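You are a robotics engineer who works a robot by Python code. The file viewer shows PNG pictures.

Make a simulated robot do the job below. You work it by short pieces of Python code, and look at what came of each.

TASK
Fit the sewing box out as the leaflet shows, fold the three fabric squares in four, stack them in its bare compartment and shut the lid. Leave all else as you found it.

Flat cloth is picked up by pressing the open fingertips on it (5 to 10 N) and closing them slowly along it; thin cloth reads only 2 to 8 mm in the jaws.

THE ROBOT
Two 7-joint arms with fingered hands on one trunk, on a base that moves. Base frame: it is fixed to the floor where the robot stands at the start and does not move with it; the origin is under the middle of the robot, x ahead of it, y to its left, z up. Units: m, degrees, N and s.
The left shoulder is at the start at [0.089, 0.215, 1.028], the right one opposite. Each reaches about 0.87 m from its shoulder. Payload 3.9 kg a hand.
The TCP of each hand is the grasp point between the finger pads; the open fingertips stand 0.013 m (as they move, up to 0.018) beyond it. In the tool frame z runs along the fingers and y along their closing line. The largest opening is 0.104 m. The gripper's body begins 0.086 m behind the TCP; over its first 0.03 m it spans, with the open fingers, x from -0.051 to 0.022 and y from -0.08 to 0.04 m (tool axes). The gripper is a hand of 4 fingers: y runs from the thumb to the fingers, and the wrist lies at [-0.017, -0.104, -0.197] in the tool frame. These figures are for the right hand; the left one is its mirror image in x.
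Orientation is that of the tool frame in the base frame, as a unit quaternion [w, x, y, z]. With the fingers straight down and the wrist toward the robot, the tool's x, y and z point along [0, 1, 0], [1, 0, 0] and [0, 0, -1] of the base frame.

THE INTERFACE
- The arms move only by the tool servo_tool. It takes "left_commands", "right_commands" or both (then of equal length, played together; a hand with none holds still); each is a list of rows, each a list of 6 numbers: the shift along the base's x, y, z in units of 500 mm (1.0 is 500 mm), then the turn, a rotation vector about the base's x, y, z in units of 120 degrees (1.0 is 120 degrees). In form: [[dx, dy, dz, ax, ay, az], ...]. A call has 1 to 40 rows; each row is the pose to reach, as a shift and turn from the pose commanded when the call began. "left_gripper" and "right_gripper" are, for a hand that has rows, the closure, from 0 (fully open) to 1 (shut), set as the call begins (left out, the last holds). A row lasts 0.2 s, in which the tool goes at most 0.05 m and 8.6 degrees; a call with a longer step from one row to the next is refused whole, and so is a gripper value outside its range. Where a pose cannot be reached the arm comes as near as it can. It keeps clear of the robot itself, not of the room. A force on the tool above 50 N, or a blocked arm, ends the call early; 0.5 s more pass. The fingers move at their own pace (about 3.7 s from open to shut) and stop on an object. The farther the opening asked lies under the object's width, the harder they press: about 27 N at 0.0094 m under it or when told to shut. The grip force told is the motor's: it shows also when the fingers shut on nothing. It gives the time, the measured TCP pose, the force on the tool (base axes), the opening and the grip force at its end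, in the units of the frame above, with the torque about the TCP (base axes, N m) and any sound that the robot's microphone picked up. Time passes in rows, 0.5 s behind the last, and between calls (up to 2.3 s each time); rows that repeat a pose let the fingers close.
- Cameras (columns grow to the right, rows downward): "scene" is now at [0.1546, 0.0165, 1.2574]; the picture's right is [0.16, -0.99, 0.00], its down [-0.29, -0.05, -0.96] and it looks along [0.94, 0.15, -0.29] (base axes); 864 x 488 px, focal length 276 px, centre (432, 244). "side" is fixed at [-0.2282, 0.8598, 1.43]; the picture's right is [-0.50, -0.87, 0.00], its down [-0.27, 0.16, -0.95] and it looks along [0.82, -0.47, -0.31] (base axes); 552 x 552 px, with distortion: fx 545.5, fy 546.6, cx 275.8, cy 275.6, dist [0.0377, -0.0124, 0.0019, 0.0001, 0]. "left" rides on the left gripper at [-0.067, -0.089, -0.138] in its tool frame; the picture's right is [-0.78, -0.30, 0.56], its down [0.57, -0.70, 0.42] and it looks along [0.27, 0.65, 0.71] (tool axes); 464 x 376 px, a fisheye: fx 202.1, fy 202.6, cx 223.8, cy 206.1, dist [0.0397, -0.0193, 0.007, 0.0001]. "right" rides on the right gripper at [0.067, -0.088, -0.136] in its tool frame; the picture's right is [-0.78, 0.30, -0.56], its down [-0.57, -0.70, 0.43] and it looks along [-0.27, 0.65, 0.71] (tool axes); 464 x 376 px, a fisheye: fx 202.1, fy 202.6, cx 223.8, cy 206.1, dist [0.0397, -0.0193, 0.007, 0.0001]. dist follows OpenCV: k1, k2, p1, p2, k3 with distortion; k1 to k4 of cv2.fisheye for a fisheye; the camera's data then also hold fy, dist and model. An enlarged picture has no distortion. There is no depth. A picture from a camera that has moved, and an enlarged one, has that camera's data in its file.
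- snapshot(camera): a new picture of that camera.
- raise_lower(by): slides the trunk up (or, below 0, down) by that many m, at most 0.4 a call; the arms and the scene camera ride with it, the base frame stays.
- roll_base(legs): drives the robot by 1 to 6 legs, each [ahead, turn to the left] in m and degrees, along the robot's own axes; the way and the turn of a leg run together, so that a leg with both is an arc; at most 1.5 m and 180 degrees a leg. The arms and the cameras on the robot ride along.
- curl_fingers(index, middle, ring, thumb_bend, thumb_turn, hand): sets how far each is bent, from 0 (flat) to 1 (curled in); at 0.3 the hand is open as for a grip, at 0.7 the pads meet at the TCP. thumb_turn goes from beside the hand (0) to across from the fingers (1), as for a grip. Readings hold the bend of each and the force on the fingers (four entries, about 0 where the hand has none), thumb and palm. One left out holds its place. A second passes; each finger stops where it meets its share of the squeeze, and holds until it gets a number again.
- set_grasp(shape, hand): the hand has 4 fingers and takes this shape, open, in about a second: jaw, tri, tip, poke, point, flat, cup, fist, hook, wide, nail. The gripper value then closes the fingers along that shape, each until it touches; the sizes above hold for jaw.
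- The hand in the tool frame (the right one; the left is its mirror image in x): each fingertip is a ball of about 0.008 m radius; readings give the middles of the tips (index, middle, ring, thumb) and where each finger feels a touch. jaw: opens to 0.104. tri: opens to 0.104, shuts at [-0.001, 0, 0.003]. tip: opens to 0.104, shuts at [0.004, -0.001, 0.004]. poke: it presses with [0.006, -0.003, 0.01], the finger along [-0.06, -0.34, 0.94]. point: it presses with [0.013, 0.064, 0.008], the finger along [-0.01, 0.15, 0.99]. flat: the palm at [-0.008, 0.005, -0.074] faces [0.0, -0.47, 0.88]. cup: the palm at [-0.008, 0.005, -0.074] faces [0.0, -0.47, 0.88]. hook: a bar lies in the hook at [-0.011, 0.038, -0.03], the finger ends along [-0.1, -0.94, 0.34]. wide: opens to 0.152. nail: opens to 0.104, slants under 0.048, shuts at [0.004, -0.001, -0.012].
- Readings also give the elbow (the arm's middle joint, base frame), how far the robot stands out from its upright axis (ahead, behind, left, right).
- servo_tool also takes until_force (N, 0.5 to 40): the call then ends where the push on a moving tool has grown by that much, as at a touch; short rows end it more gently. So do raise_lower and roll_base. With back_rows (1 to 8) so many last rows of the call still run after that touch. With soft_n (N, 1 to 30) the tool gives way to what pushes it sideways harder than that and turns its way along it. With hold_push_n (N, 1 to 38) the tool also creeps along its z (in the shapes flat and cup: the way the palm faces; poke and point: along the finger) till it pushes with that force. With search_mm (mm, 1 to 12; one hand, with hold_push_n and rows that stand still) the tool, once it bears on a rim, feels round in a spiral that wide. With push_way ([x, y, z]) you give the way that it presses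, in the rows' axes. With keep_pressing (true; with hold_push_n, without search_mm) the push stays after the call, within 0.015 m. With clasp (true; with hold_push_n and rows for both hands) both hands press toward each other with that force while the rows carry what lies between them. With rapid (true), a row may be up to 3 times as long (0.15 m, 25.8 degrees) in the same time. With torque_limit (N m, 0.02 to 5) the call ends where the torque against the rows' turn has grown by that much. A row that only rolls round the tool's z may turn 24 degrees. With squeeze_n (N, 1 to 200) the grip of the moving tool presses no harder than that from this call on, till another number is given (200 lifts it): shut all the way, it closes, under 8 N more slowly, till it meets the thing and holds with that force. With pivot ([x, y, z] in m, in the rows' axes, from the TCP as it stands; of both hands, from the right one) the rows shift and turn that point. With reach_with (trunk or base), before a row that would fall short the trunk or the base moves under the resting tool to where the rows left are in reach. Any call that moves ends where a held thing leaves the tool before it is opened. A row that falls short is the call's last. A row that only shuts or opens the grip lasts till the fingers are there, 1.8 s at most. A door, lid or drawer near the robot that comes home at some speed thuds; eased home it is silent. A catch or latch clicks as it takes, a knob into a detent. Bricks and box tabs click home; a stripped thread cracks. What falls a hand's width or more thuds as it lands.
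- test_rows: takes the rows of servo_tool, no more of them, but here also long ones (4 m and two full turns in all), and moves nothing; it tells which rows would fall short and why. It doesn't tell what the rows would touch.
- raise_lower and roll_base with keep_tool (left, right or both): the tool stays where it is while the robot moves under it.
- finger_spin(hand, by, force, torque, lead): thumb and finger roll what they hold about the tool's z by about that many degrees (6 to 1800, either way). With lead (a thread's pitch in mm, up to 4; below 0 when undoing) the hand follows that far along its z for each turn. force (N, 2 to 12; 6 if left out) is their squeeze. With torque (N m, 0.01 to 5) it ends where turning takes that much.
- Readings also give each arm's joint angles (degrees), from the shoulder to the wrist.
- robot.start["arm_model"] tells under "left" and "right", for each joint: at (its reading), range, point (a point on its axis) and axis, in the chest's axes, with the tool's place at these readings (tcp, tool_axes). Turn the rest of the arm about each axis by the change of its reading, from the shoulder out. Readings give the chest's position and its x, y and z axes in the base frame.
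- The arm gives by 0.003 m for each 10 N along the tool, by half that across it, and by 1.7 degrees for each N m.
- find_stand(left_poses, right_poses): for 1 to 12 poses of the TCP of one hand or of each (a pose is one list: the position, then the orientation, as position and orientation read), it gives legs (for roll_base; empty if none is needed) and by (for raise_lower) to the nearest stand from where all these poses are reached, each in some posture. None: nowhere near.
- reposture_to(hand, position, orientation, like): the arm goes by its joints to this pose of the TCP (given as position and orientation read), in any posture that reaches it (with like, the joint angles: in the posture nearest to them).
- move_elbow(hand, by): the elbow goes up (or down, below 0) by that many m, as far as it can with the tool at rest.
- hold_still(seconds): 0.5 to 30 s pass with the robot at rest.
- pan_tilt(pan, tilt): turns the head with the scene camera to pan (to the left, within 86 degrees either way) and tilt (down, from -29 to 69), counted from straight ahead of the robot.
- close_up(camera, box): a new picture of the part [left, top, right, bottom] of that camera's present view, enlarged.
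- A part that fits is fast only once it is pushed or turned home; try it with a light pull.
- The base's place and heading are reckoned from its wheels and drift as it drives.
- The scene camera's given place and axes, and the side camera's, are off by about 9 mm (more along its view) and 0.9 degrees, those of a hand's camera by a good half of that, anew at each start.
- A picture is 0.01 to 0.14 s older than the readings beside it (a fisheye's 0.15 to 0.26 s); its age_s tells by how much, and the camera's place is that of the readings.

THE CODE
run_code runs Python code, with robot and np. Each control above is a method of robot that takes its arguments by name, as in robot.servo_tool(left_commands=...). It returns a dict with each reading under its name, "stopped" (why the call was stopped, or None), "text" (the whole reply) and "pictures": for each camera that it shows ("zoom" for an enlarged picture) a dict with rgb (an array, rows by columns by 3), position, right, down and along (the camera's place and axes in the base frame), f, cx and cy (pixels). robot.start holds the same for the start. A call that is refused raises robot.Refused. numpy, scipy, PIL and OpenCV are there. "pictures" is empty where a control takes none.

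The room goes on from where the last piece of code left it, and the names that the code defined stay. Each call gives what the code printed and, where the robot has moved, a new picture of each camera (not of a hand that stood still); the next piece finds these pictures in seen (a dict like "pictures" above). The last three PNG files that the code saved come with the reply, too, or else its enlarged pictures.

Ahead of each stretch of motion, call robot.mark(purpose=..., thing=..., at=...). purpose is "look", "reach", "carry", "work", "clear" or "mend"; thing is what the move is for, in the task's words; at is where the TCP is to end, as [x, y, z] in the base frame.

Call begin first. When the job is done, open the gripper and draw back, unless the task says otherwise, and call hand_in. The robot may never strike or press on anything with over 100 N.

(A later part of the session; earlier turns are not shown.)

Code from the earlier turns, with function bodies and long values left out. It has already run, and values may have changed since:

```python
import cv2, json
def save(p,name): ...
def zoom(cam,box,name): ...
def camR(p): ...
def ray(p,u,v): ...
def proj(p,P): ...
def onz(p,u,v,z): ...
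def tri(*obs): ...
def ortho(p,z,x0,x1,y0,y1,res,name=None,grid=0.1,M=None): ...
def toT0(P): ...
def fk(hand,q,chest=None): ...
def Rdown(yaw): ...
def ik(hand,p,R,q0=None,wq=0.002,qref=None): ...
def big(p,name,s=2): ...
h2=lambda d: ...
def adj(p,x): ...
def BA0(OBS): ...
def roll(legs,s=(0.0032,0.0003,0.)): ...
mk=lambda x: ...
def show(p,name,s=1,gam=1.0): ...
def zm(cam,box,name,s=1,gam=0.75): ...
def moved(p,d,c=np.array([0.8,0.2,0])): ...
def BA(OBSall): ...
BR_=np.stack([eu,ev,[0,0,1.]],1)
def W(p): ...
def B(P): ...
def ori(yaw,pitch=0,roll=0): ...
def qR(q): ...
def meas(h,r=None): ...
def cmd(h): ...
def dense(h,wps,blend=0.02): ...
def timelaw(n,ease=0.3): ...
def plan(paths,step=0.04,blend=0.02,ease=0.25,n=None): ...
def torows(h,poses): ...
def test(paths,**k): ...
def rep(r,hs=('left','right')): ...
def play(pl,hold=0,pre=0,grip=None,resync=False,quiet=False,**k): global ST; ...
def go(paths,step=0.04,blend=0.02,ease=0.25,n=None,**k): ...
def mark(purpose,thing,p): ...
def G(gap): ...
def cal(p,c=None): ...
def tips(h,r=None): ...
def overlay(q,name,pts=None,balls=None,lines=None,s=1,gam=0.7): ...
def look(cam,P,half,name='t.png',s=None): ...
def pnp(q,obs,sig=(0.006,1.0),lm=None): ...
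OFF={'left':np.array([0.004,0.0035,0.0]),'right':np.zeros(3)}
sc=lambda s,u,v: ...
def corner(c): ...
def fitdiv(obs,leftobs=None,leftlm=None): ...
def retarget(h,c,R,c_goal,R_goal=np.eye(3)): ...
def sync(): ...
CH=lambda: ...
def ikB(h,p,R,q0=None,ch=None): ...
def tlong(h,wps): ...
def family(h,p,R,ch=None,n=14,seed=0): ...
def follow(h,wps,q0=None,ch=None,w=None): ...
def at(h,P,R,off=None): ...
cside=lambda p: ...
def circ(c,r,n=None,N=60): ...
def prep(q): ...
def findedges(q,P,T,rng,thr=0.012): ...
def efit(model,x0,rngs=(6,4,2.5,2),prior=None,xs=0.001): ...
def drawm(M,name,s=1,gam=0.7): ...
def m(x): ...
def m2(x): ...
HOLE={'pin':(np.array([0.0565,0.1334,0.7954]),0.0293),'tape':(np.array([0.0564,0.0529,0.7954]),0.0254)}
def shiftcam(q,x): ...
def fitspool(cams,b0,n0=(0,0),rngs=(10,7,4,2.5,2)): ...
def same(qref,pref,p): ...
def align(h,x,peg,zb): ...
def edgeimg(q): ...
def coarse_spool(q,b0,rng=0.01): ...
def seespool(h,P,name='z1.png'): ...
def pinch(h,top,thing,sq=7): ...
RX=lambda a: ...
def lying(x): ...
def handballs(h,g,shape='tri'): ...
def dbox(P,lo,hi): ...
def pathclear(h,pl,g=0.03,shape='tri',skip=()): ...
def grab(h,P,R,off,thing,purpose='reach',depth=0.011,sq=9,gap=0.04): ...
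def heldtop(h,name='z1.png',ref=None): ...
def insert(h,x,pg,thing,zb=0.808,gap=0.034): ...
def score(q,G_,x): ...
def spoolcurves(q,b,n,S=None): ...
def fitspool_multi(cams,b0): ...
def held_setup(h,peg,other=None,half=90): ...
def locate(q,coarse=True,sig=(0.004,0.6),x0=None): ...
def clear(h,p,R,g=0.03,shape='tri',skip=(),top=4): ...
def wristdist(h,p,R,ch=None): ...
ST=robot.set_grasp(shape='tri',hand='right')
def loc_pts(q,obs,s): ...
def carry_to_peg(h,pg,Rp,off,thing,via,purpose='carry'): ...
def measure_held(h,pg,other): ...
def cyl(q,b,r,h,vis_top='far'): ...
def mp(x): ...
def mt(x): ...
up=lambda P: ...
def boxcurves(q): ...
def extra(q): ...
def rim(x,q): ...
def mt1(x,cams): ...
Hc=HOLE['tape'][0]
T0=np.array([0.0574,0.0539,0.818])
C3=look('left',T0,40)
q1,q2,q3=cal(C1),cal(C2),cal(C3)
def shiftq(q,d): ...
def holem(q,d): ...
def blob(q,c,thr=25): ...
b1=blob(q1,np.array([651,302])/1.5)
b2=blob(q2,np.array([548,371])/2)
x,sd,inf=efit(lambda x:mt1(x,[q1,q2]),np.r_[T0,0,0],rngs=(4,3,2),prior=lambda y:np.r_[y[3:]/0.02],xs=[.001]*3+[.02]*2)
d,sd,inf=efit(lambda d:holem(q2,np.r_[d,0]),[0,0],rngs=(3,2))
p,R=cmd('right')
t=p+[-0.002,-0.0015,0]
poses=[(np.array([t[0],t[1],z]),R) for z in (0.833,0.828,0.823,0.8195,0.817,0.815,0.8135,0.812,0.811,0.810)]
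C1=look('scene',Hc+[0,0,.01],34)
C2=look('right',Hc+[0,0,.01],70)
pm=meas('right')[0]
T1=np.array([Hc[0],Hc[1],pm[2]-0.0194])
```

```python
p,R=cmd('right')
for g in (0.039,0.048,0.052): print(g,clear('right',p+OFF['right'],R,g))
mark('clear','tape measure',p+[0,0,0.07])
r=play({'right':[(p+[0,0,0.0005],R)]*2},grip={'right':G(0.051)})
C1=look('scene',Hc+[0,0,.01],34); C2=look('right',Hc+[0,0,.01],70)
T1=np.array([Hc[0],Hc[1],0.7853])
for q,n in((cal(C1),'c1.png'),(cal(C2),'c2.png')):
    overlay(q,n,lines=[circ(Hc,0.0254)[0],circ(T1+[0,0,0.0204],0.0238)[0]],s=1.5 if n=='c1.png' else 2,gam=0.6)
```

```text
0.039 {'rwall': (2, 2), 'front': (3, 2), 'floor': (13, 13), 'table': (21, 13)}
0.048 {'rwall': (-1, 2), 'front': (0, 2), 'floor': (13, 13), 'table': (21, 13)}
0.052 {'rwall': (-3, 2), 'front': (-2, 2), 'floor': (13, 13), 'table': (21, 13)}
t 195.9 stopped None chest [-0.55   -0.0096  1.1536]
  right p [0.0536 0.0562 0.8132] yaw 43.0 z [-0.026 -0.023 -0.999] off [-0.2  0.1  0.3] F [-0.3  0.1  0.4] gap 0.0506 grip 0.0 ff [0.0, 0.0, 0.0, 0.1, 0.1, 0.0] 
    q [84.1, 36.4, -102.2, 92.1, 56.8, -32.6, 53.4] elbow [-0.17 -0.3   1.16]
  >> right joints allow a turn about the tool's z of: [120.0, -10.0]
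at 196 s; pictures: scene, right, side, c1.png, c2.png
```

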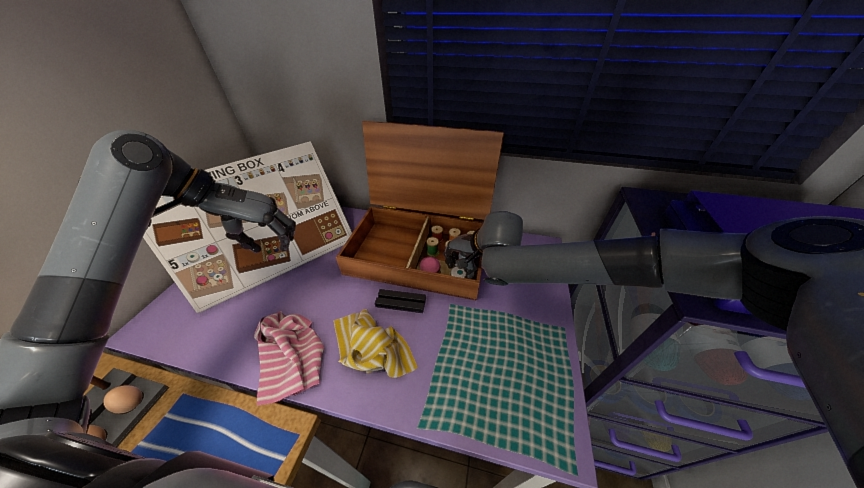

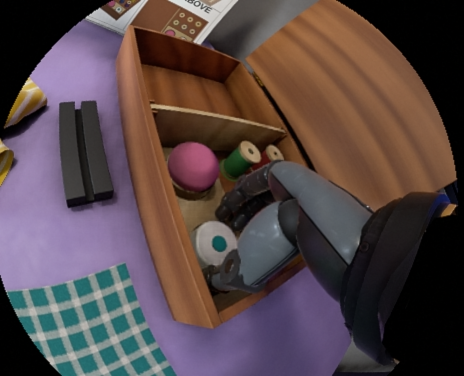

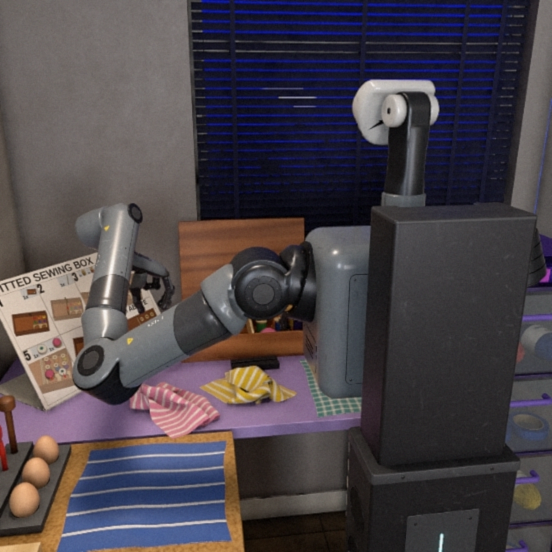

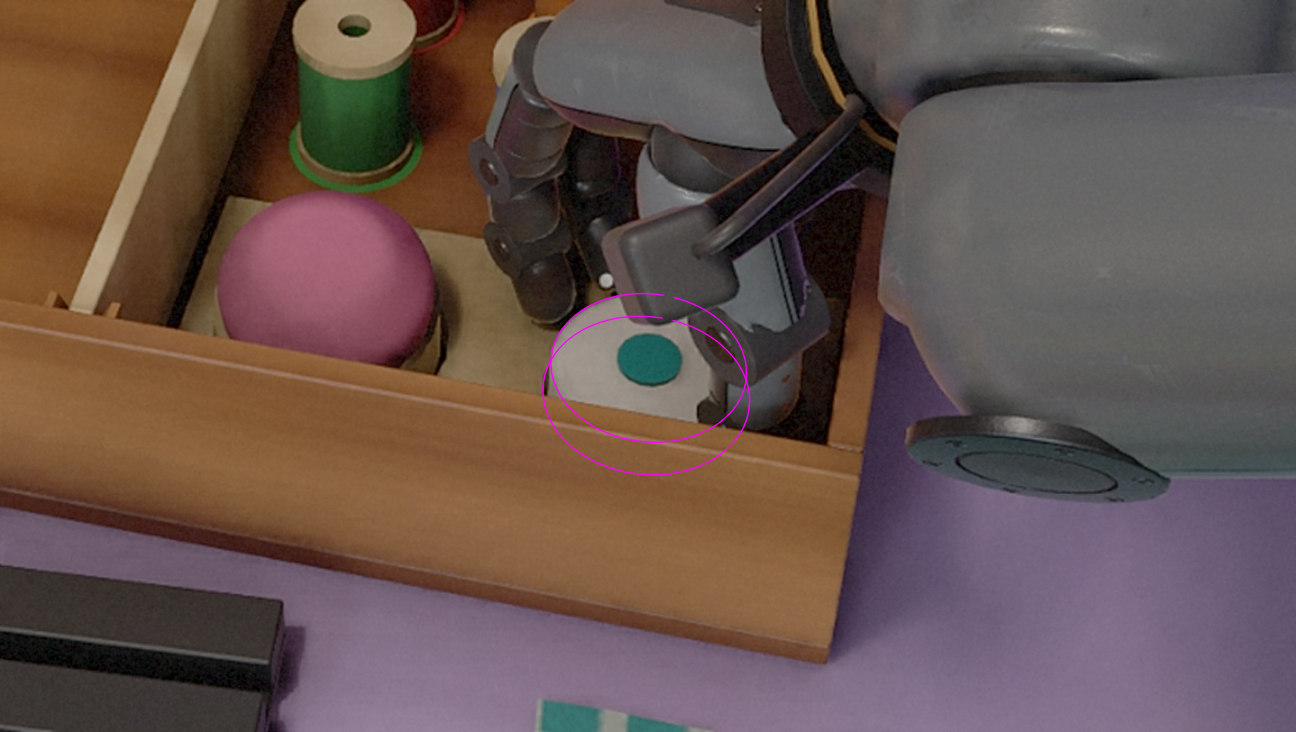

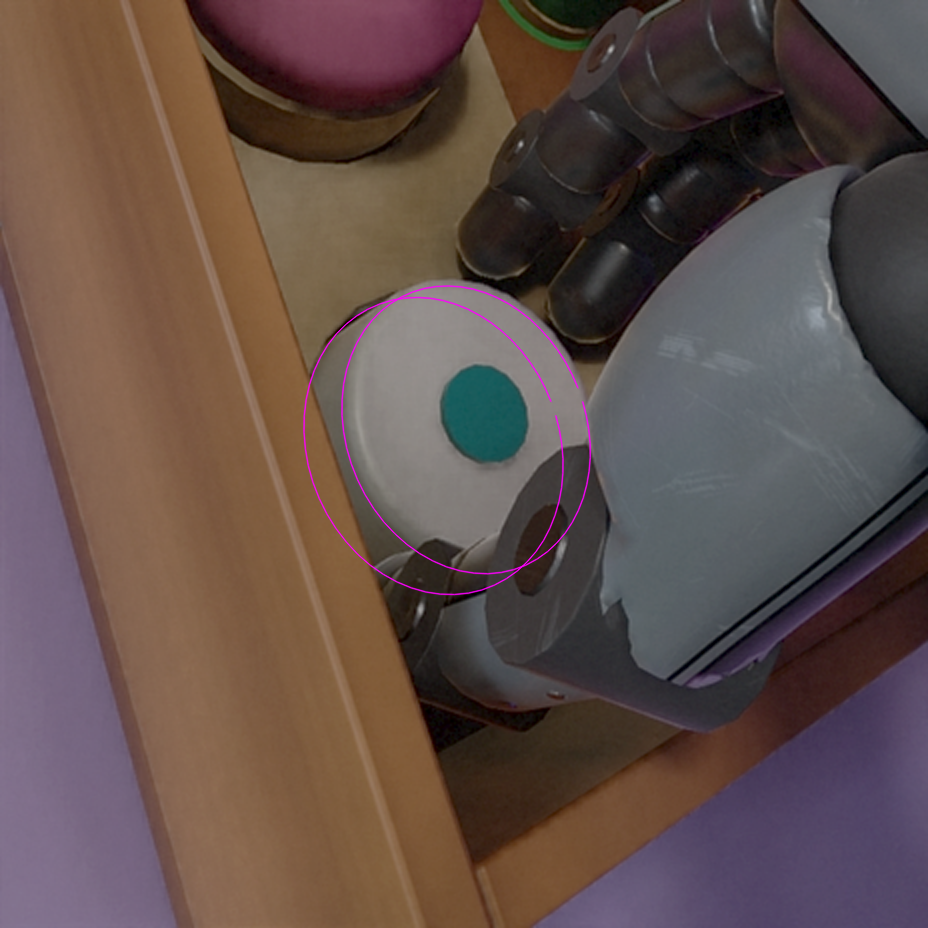

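```python
Y1=look('scene',[-0.17,0.2,0.79],42); show(Y1,'y.png',1.5,0.75)
K1=look('scene',[-0.22,0.38,0.79],52); show(K1,'k.png',1.5,0.75)
G1=look('scene',[-0.18,-0.07,0.78],100)
ortho(cal(G1),0.78,-0.36,0.03,-0.27,0.13,0.0005,'g.png',grid=0.05);
```

```text
at 196 s; pictures: y.png, k.png, g.png
```

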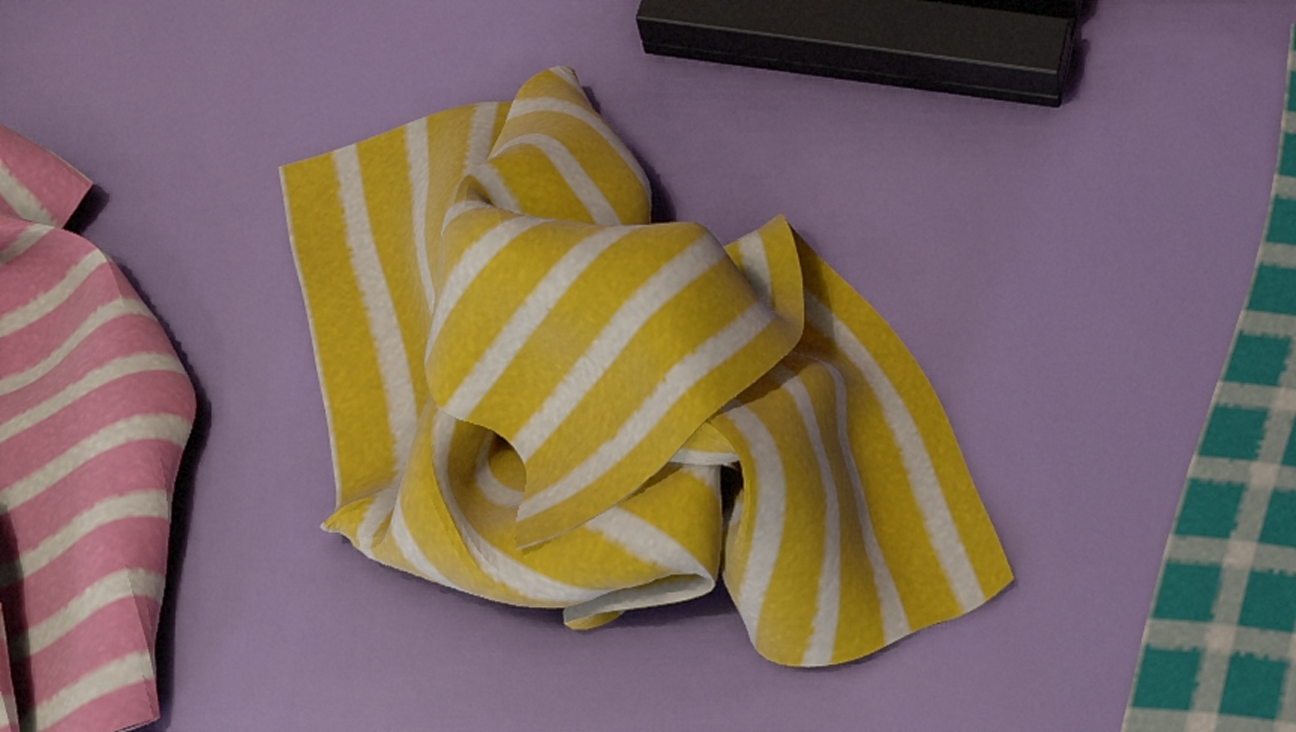

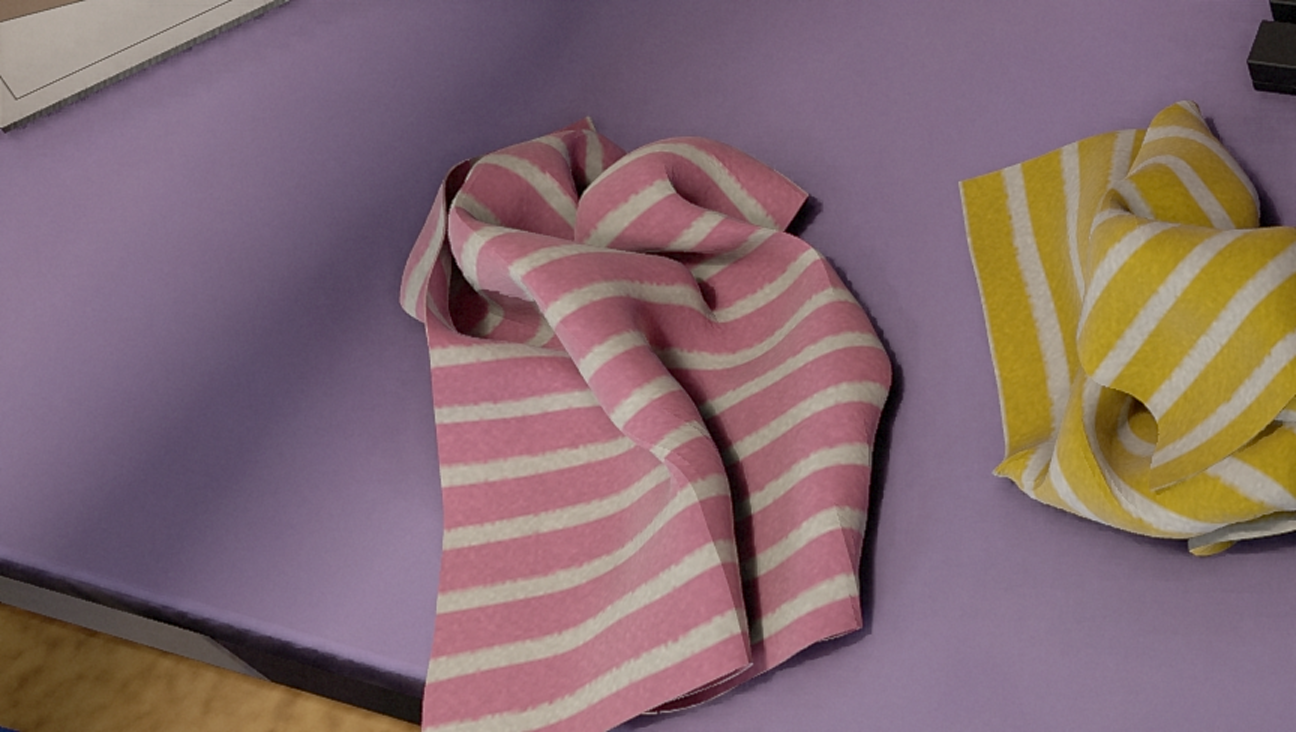

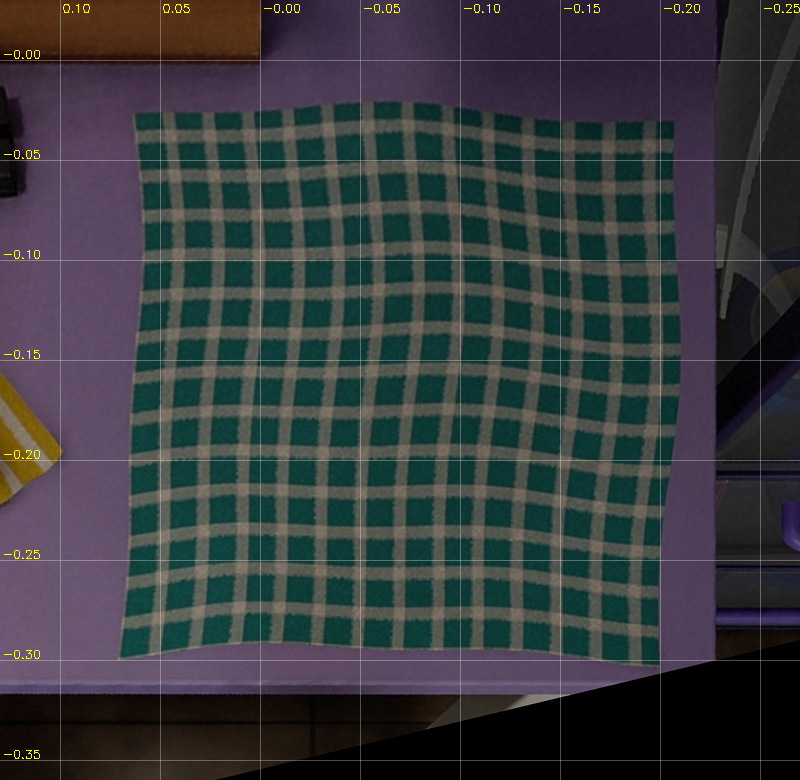

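```python
print(ST['text'])
print('start in B',B([0,0,0]),'chest axes',(np.array(ST['chest axes'])@BR_).round(3))
print(robot.start['arm_model']['left'])
```

```text
clock: 195.9
left_position: [0.9221, 0.527, 0.9808]
left_orientation: [-0.003, 0.998, 0.05, 0.042]
left_ft_force: [-0.4, -0.2, 0.2]
left_wrist_torque: [0.05, -0.04, 0.02]
left_finger_gap: 0.0354
left_grasp_force: 0.1
left_shape: tri
left_bend: [0.57, 0.57, 0.95, 0.55, 1.0]
left_finger forces: [0.0, 0.0, 0.0, 0.0, 0.0, 0.1]
left_fingertips: [[-0.0091, 0.0245, 0.0043], [0.0107, 0.0248, 0.0031], [0.0301, -0.0069, -0.0541], [-0.0005, -0.0268, 0.0019]]
left_joint angles: [0.3, 55.8, 29.5, 114.8, 92.7, -100.2, -45.9]
left_elbow: [0.6129, 0.6979, 1.0029]
right_position: [0.9374, 0.1288, 0.8132]
right_orientation: [-0.01, 0.566, 0.824, -0.014]
right_ft_force: [-0.2, 0.2, 0.4]
right_wrist_torque: [-0.05, -0.01, -0.01]
right_finger_gap: 0.0506
right_grasp_force: 0.0
right_shape: tri
right_bend: [0.5, 0.51, 0.96, 0.51, 1.0]
right_finger forces: [0.0, 0.0, 0.0, 0.1, 0.1, 0.0]
right_fingertips: [[0.0099, 0.0326, 0.0034], [-0.0106, 0.0327, 0.0041], [-0.03, -0.0073, -0.0551], [-0.0002, -0.0342, 0.0034]]
right_joint angles: [84.1, 36.4, -102.2, 92.1, 56.8, -32.6, 53.4]
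right_elbow: [0.5941, -0.113, 1.1581]
right joints allow a turn about the tool's z of: [120.0, -10.0]
trunk travel left (down, up): [-0.604, 0.336]
robot x, y, heading: [0.3505, 0.2904, -21.0]
stands out: [0.67, 0.24, 0.57, 0.37]
chest position: [0.353, 0.2936, 1.1536]
chest axes: [[0.9333, -0.3592, -0.0001], [0.3592, 0.9333, -0.0001], [0.0002, 0.0001, 1.0]]
head pan, tilt: [12.1, 45.0]
start in B [-0.7675 -0.414   0.    ] chest axes [[ 1.     0.016 -0.   ]
 [-0.016  1.    -0.   ]
 [ 0.     0.     1.   ]]
{'at': [108.52, 88.13, -56.79, 104.65, 99.31, -98.47, 44.22], 'range': [[-66.0, 170.0], [-23.0, 147.0], [-147.0, 147.0], [2.0, 144.0], [-164.0, 164.0], [-115.0, 115.0], [-172.0, 172.0]], 'point': [[0.0698, 0.1535, 0.0001], [0.0893, 0.215, 0.026], [0.1161, 0.2907, 0.0588], [0.1959, 0.4527, 0.1549], [0.2614, 0.3985, 0.2295], [0.4069, 0.2817, 0.3801], [0.4398, 0.2818, 0.336]], 'axis': [[0.0001, -0.9553, -0.2956], [-0.3178, -0.2803, 0.9058], [-0.3095, -0.8723, -0.3785], [0.7568, 0.015, -0.6535], [-0.4787, 0.6935, -0.5385], [-0.5617, -0.7133, -0.4193], [-0.597, -0.0015, 0.8023]], 'slides': [False, False, False, False, False, False, False], 'tcp': [0.5101, 0.2654, 0.1829], 'tool_axes': [[0.0029, 1.0, 0.0041], [1.0, -0.0029, -0.0061], [-0.0061, 0.0041, -1.0]]}
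at 196 s; pictures: none, as the robot has not moved
```

```python
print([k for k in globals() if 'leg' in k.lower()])
for k in globals().copy():
    if 'leg' in k.lower(): print(k,globals()[k])
pics={k:v for k,v in globals().items() if isinstance(v,dict) and 'rgb' in v and 'position' in v}
for k,v in pics.items():
    if v['rgb'].shape[1]==864 and v['f']<300: print(k,np.round(v['position'],2),np.round(v['along'],2))
show(robot.start['pictures']['scene'],'s0.png',1.5,0.6); show(robot.start['pictures']['side'],'s1.png',1.5,0.6)
import os; print(sorted(os.listdir('.'))[:200])
```

```text
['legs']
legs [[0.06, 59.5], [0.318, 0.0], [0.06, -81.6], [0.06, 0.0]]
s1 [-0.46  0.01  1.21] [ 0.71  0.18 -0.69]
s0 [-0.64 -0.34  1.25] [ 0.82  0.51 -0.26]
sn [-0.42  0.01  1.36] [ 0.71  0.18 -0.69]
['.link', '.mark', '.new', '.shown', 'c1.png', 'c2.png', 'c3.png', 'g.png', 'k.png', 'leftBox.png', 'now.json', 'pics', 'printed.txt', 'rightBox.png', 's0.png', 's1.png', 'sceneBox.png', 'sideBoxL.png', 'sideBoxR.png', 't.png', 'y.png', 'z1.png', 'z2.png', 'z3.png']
at 196 s; pictures: s0.png, s1.png
```

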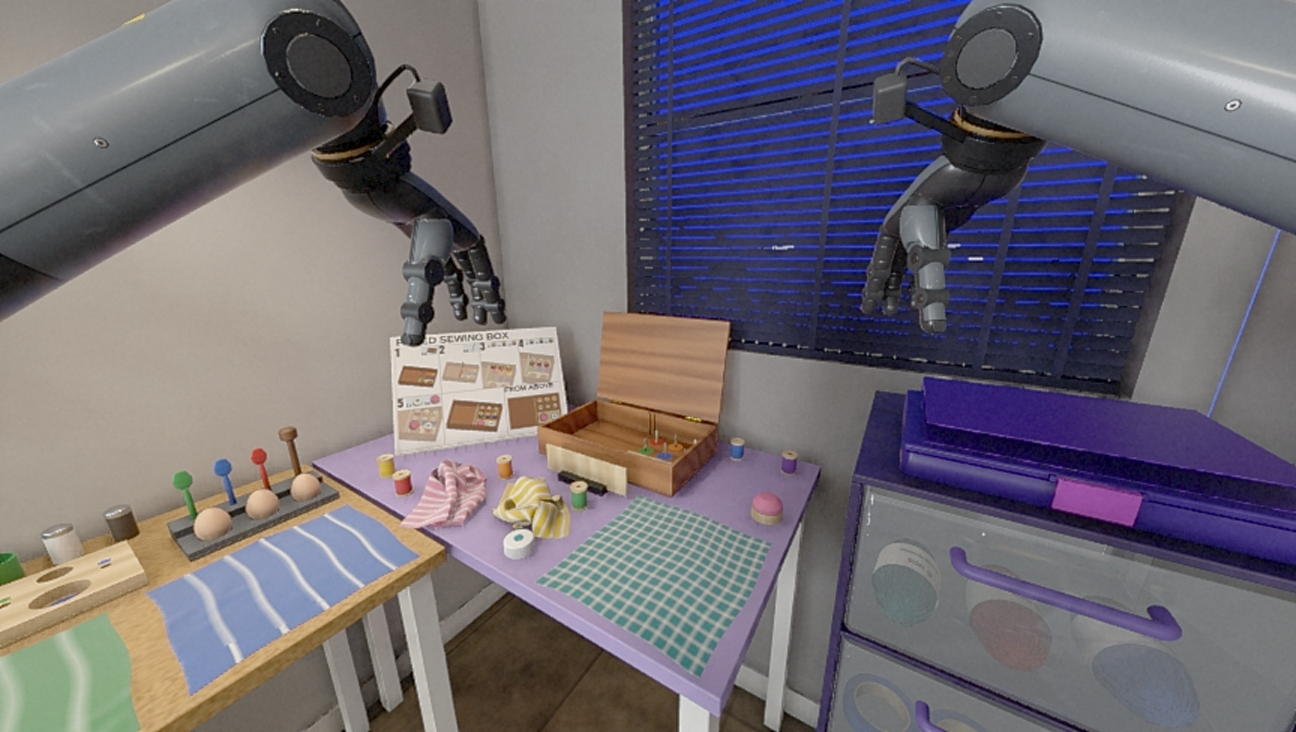

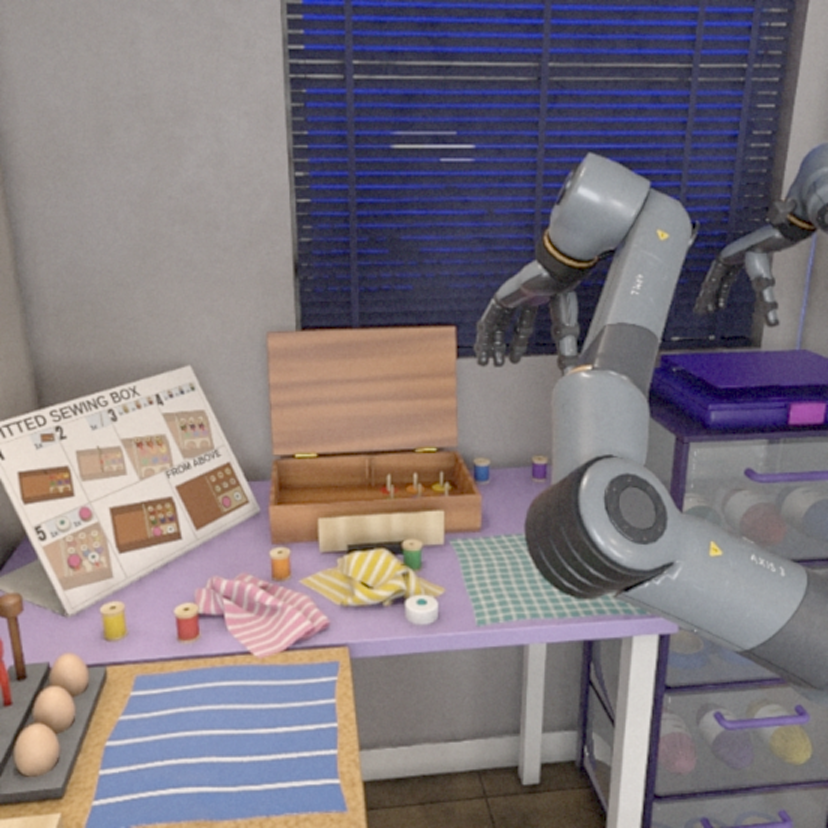

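```python
for ch in ([-0.68,-0.012,1.15],[-0.68,-0.012,1.22]):
    print('== chest',ch)
    for h,p,R in [('left',[-0.275,0.047,0.79],ori(-45)),('left',[-0.055,0.04,0.80],ori(-45,10)),('right',[-0.28,-0.176,0.79],ori(45)),('right',[-0.055,-0.183,0.80],ori(45,10)),
                  ('left',[0.07,0.27,0.80],ori(-45)),('left',[0.115,0.25,0.80],ori(-90)),('left',[0.115,0.25,0.80],ori(0)),('right',[-0.3,0.4,0.80],ori(60)),('right',[-0.2,0.12,0.80],ori(45))]:
        print(h,p,'wd',round(wristdist(h,p,R,ch),3)); family(h,p,R,ch,n=8)
```

```text
-63.  25.] elbow [-0.54  0.41  0.95]
     [ 23.  59. -62. 135.  24. -56.  36.] elbow [-0.5   0.44  1.  ]
     [ 27.  61. -66. 135.  24. -54.  40.] elbow [-0.49  0.44  1.02]
     [ 38.  66. -77. 135.  22. -49.  49.] elbow [-0.47  0.45  1.06]
     [  59.   68.  -81.  123. -131.   40. -142.] elbow [-0.42  0.44  1.12]
     [  59.   68.  -81.  123. -131.   40. -142.] elbow [-0.42  0.44  1.12]
left [-0.055, 0.04, 0.8] wd 0.485
     [ 26.  19. -28.  95.  38. -60. -10.] elbow [-0.46  0.28  0.91]
     [ 28.  25. -33.  95.  41. -56.  -5.] elbow [-0.45  0.31  0.93]
     [ 32.  33. -42.  96.  45. -50.   2.] elbow [-0.43  0.34  0.95]
     [ 44.  45. -60.  97.  49. -38.  16.] elbow [-0.41  0.38  1.01]
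     [ 46.  46. -62.  97.  49. -36.  18.] elbow [-0.4   0.38  1.02]
     [ 50.  49. -68.  98.  49. -33.  22.] elbow [-0.39  0.38  1.04]
     [ 59.  52. -81.  98.  47. -25.  33.] elbow [-0.38  0.38  1.08]
     [ 59.  52. -81.  98.  47. -25.  33.] elbow [-0.38  0.38  1.08]
right [-0.28, -0.176, 0.79] wd 0.306
     [-13.  49. -22. 139.  38. -62.   0.] elbow [-0.64 -0.45  0.95]
     [ -8.  65. -29. 140.  39. -52.  12.] elbow [-0.61 -0.49  1.01]
     [ -3.  72. -35. 140.  38. -46.  18.] elbow [-0.59 -0.5   1.04]
     [ 13.  85. -55. 140.  32. -35.  34.] elbow [-0.55 -0.52  1.11]
     [ 21.  87. -63. 140.  29. -32.  39.] elbow [-0.54 -0.52  1.12]
     [ 42.  91. -87. 139.  20. -27.  51.] elbow [-0.51 -0.51  1.16]
     [  43.   90.  -72.  125. -113.   25. -169.] elbow [-0.5  -0.51  1.16]
     [  43.   90.  -72.  125. -113.   25. -169.] elbow [-0.5  -0.51  1.16]
right [-0.055, -0.183, 0.8] wd 0.49
     [ 20.  38. -22.  99.  57. -56. -18.] elbow [-0.48 -0.39  0.94]
     [ 21.  41. -24.  99.  58. -54. -16.] elbow [-0.47 -0.4   0.95]
     [ 32.  57. -45. 101.  67. -38.  -6.] elbow [-0.45 -0.45  1.02]
     [ 37.  62. -52. 101.  69. -33.  -3.] elbow [-0.44 -0.46  1.05]
     [ 40.  63. -57. 101.  70. -30.  -1.] elbow [-0.44 -0.46  1.06]
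     [ 57.  69. -80. 102.  72. -18.   8.] elbow [-0.41 -0.46  1.12]
     [  97.   61. -128.  100.  121.    4.  -16.] elbow [-0.36 -0.39  1.23]
     [ 105.   48. -145.   80. -124.  -20. -116.] elbow [-0.33 -0.34  1.26]
     [ 105.   48. -145.   80. -124.  -20. -116.] elbow [-0.33 -0.34  1.26]
left [0.07, 0.27, 0.8] wd 0.639
     [ 63.  28. -27.  27.  75. -61. -53.] elbow [-0.33  0.28  1.07]
     [ 63.  28. -28.  27.  76. -61. -53.] elbow [-0.33  0.28  1.07]
     [ 64.  25. -17.  24.  66. -63. -55.] elbow [-0.33  0.27  1.07]
     [ 64.  31. -39.  28.  86. -59. -52.] elbow [-0.33  0.29  1.08]
     [ 64.  31. -39.  28.  86. -59. -52.] elbow [-0.33  0.29  1.08]
     [ 65.  31. -43.  28.  89. -58. -52.] elbow [-0.33  0.29  1.08]
     [ 72.  33. -71.  23. 119. -53. -56.] elbow [-0.32  0.28  1.1 ]
     [ 72.  33. -71.  23. 119. -53. -56.] elbow [-0.32  0.28  1.1 ]
left [0.115, 0.25, 0.8] wd 0.755
left [0.115, 0.25, 0.8] wd 0.624
     [ 58.  16. -17.  33.  24. -50.  11.] elbow [-0.34  0.24  1.03]
     [ 58.  23. -35.  37.  38. -49.  18.] elbow [-0.34  0.26  1.04]
     [ 61.  28. -51.  40.  50. -46.  24.] elbow [-0.34  0.28  1.05]
     [ 61.  28. -51.  40.  50. -46.  24.] elbow [-0.34  0.28  1.05]
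     [ 64.  32. -63.  41.  58. -43.  28.] elbow [-0.33  0.29  1.06]
     [ 64.  32. -66.  42.  60. -42.  29.] elbow [-0.33  0.29  1.07]
     [  84.   32. -119.   44.  104.  -24.   34.] elbow [-0.31  0.27  1.14]
     [  84.   32. -119.   44.  104.  -24.   34.] elbow [-0.31  0.27  1.14]
right [-0.3, 0.4, 0.8] wd 0.594
     [ 89. -21. -98.  57.  57. -40.  58.] elbow [-0.38 -0.03  1.1 ]
     [ 89. -21. -98.  57.  57. -40.  58.] elbow [-0.38 -0.03  1.1 ]
     [ 89. -21. -98.  57.  57. -40.  58.] elbow [-0.38 -0.03  1.1 ]
     [ 89. -21. -98.  57.  57. -40.  58.] elbow [-0.38 -0.03  1.1 ]
     [ 89. -21. -98.  57.  57. -40.  58.] elbow [-0.38 -0.03  1.1 ]
     [ 89. -21. -98.  57.  57. -40.  58.] elbow [-0.38 -0.03  1.1 ]
     [ 89. -21. -98.  57.  58. -40.  58.] elbow [-0.38 -0.03  1.1 ]
     [ 89. -21. -98.  57.  58. -40.  58.] elbow [-0.38 -0.03  1.1 ]
right [-0.2, 0.12, 0.8] wd 0.44
     [ 21.   1. -48. 101.   8. -76.  14.] elbow [-0.48 -0.21  0.89]
     [ 24.   6. -51. 102.  12. -75.  19.] elbow [-0.47 -0.23  0.89]
     [ 27.   9. -54. 103.  14. -74.  23.] elbow [-0.45 -0.24  0.9 ]
     [ 47.  25. -71. 106.  26. -64.  45.] elbow [-0.37 -0.3   0.98]
     [ 47.  26. -71. 106.  27. -64.  45.] elbow [-0.37 -0.3   0.98]
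     [ 48.  26. -72. 106.  27. -63.  46.] elbow [-0.37 -0.3   0.98]
     [ 68.  32. -91. 107.  32. -52.  65.] elbow [-0.32 -0.3   1.07]
     [  88.   30.  -97.   92. -121.   38. -125.] elbow [-0.3  -0.26  1.17]
     [  88.   30.  -97.   92. -121.   38. -125.] elbow [-0.3  -0.26  1.17]
== chest [-0.68, -0.012, 1.22]
left [-0.275, 0.047, 0.79] wd 0.355
     [ -5.  28. -41. 124.  16. -63.   2.] elbow [-0.62  0.33  0.96]
     [ -1.  35. -45. 124.  18. -60.   9.] elbow [-0.6   0.36  0.97]
     [  6.  43. -52. 125.  18. -55.  19.] elbow [-0.57  0.39  1.  ]
     [ 18.  53. -65. 125.  17. -49.  34.] elbow [-0.52  0.42  1.04]
     [ 20.  54. -67. 125.  16. -48.  36.] elbow [-0.52  0.43  1.05]
     [ 26.  57. -73. 125.  15. -45.  43.] elbow [-0.5   0.43  1.07]
     [  50.   61.  -81.  115. -141.   37. -142.] elbow [-0.42  0.43  1.14]
     [  50.   61.  -81.  115. -141.   37. -142.] elbow [-0.42  0.43  1.14]
left [-0.055, 0.04, 0.8] wd 0.517
     [ 21.   6. -19.  84.  31. -57. -25.] elbow [-0.48  0.23  0.96]
     [ 28.  26. -40.  87.  42. -45.  -7.] elbow [-0.45  0.31  0.99]
     [ 33.  33. -50.  87.  45. -38.   2.] elbow [-0.43  0.34  1.02]
     [ 40.  39. -61.  88.  46. -31.  12.] elbow [-0.41  0.35  1.05]
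     [ 43.  41. -66.  88.  46. -29.  16.] elbow [-0.41  0.36  1.07]
     [ 43.  41. -67.  88.  46. -28.  16.] elbow [-0.41  0.36  1.07]
     [ 50.  44. -77.  88.  43. -22.  27.] elbow [-0.39  0.36  1.1 ]
     [ 50.  44. -77.  88.  43. -22.  27.] elbow [-0.39  0.36  1.1 ]
right [-0.28, -0.176, 0.79] wd 0.351
     [-17.  36. -23. 129.  32. -60. -13.] elbow [-0.67 -0.39  0.98]
     [-15.  43. -26. 129.  33. -56.  -7.] elbow [-0.65 -0.42  1.  ]
     [ -7.  61. -39. 130.  32. -43.  11.] elbow [-0.61 -0.48  1.06]
     [  6.  73. -55. 130.  25. -34.  28.] elbow [-0.56 -0.5   1.11]
     [ 11.  75. -60. 129.  23. -32.  33.] elbow [-0.55 -0.5   1.13]
     [ 20.  79. -71. 129.  17. -28.  42.] elbow [-0.53 -0.51  1.15]
     [  39.   81.  -76.  117. -125.   22. -164.] elbow [-0.49 -0.5   1.19]
     [ 102.   55. -145.  127.  162.   29.  -55.] elbow [-0.35 -0.37  1.32]
     [ 102.   55. -145.  127.  162.   29.  -55.] elbow [-0.35 -0.37  1.32]
right [-0.055, -0.183, 0.8] wd 0.521
     [ 16.  14.  -5.  88.  43. -64. -38.] elbow [-0.49 -0.29  0.96]
     [ 20.  36. -26.  90.  58. -48. -23.] elbow [-0.48 -0.38  1.  ]
     [ 31.  52. -50.  92.  67. -31. -11.] elbow [-0.45 -0.43  1.07]
     [ 36.  56. -58.  92.  69. -26.  -7.] elbow [-0.44 -0.44  1.09]
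     [ 36.  56. -59.  92.  69. -26.  -7.] elbow [-0.44 -0.44  1.1 ]
     [ 48.  61. -76.  93.  70. -16.   2.] elbow [-0.41 -0.44  1.14]
     [  84.   56. -122.   92.  117.    7.  -18.] elbow [-0.34 -0.39  1.25]
     [  91.   47. -136.   72. -128.  -19. -120.] elbow [-0.32 -0.35  1.26]
     [  91.   47. -136.   72. -128.  -19. -120.] elbow [-0.32 -0.35  1.26]
left [0.07, 0.27, 0.8] wd 0.661
left [0.115, 0.25, 0.8] wd 0.773
left [0.115, 0.25, 0.8] wd 0.647
right [-0.3, 0.4, 0.8] wd 0.618
right [-0.2, 0.12, 0.8] wd 0.471
     [ 14.  -2. -47.  92.   4. -66.   9.] elbow [-0.52 -0.2   0.94]
     [ 18.   3. -51.  93.   7. -65.  15.] elbow [-0.5  -0.22  0.95]
     [ 22.   8. -55.  94.  10. -64.  21.] elbow [-0.48 -0.24  0.96]
     [ 38.  20. -71.  97.  19. -58.  40.] elbow [-0.41 -0.28  1.01]
     [ 40.  22. -73.  97.  20. -57.  43.] elbow [-0.4  -0.29  1.02]
     [ 40.  22. -73.  97.  20. -57.  43.] elbow [-0.4  -0.29  1.02]
     [ 58.  27. -91.  98.  24. -48.  62.] elbow [-0.34 -0.29  1.09]
     [  78.   25.  -96.   85. -130.   37. -125.] elbow [-0.3  -0.25  1.18]
     [  78.   25.  -96.   85. -130.   37. -125.] elbow [-0.3  -0.25  1.18]
at 196 s; pictures: none, as the robot has not moved
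```

```python
p,R=cmd('right')
mark('clear','tape measure',p+[-0.12,0,0.10])
r=go({'right':[(p+[0.0015,0.0015,0.02],R),(p+[0.0015,0.0015,0.06],R),(p+[0,0,0.10],R)]},step=0.025)
if not r['stopped']:
    ST=robot.roll_base(legs=[[-0.12,0.0]]); sync(); rep(ST)
    S2=look('scene',[0.115,0.14,0.80],50); show(S2,'c1.png',1.5,0.65)
    G2=look('scene',[-0.14,0.05,0.78],120)
    ortho(cal(G2),0.78,-0.36,0.06,-0.27,0.33,0.0005,'g.png',grid=0.05);
```

```text
t 197.6 stopped None chest [-0.55   -0.0096  1.1536]
  right p [0.0535 0.0558 0.9127] yaw 43.0 z [-0.024 -0.025 -0.999] off [-0.3 -0.2 -0.2] F [-0.1  0.1 -0.2] gap 0.0508 grip 0.1 ff [0.1, 0.0, 0.0, 0.0, 0.0, 0.1] 
    q [92.9, 42.9, -96.8, 99.7, 69.8, -39.7, 46.9] elbow [-0.18 -0.31  1.21]
  >> right joints allow a turn about the tool's z of: [130.0, -90.0]
t 199.4 stopped None chest [-0.6686 -0.0104  1.1537]
  left p [-0.2286  0.419   0.9804] yaw -62.2 z [ 0.074  0.041 -0.996] off [0. 0. 0.] F [-0.2 -0.3  0.1] gap 0.0354 grip 0.0 ff [0.1, 0.0, 0.1, 0.0, 0.1, 0.0] 
    q [0.3, 55.8, 29.5, 114.8, 92.7, -100.2, -45.9] elbow [-0.58  0.46  1.  ]
  right p [-0.0655  0.0558  0.912 ] yaw 43.0 z [-0.026 -0.023 -0.999] off [0. 0. 0.] F [-0.3 -0.2 -0.2] gap 0.0508 grip 0.1 ff [0.0, 0.0, 0.0, 0.0, 0.0, 0.0] 
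    q [92.9, 42.9, -96.8, 99.6, 69.8, -39.7, 46.9] elbow [-0.3  -0.31  1.21]
at 199 s; pictures: scene, right, left, side, c1.png, g.png
```

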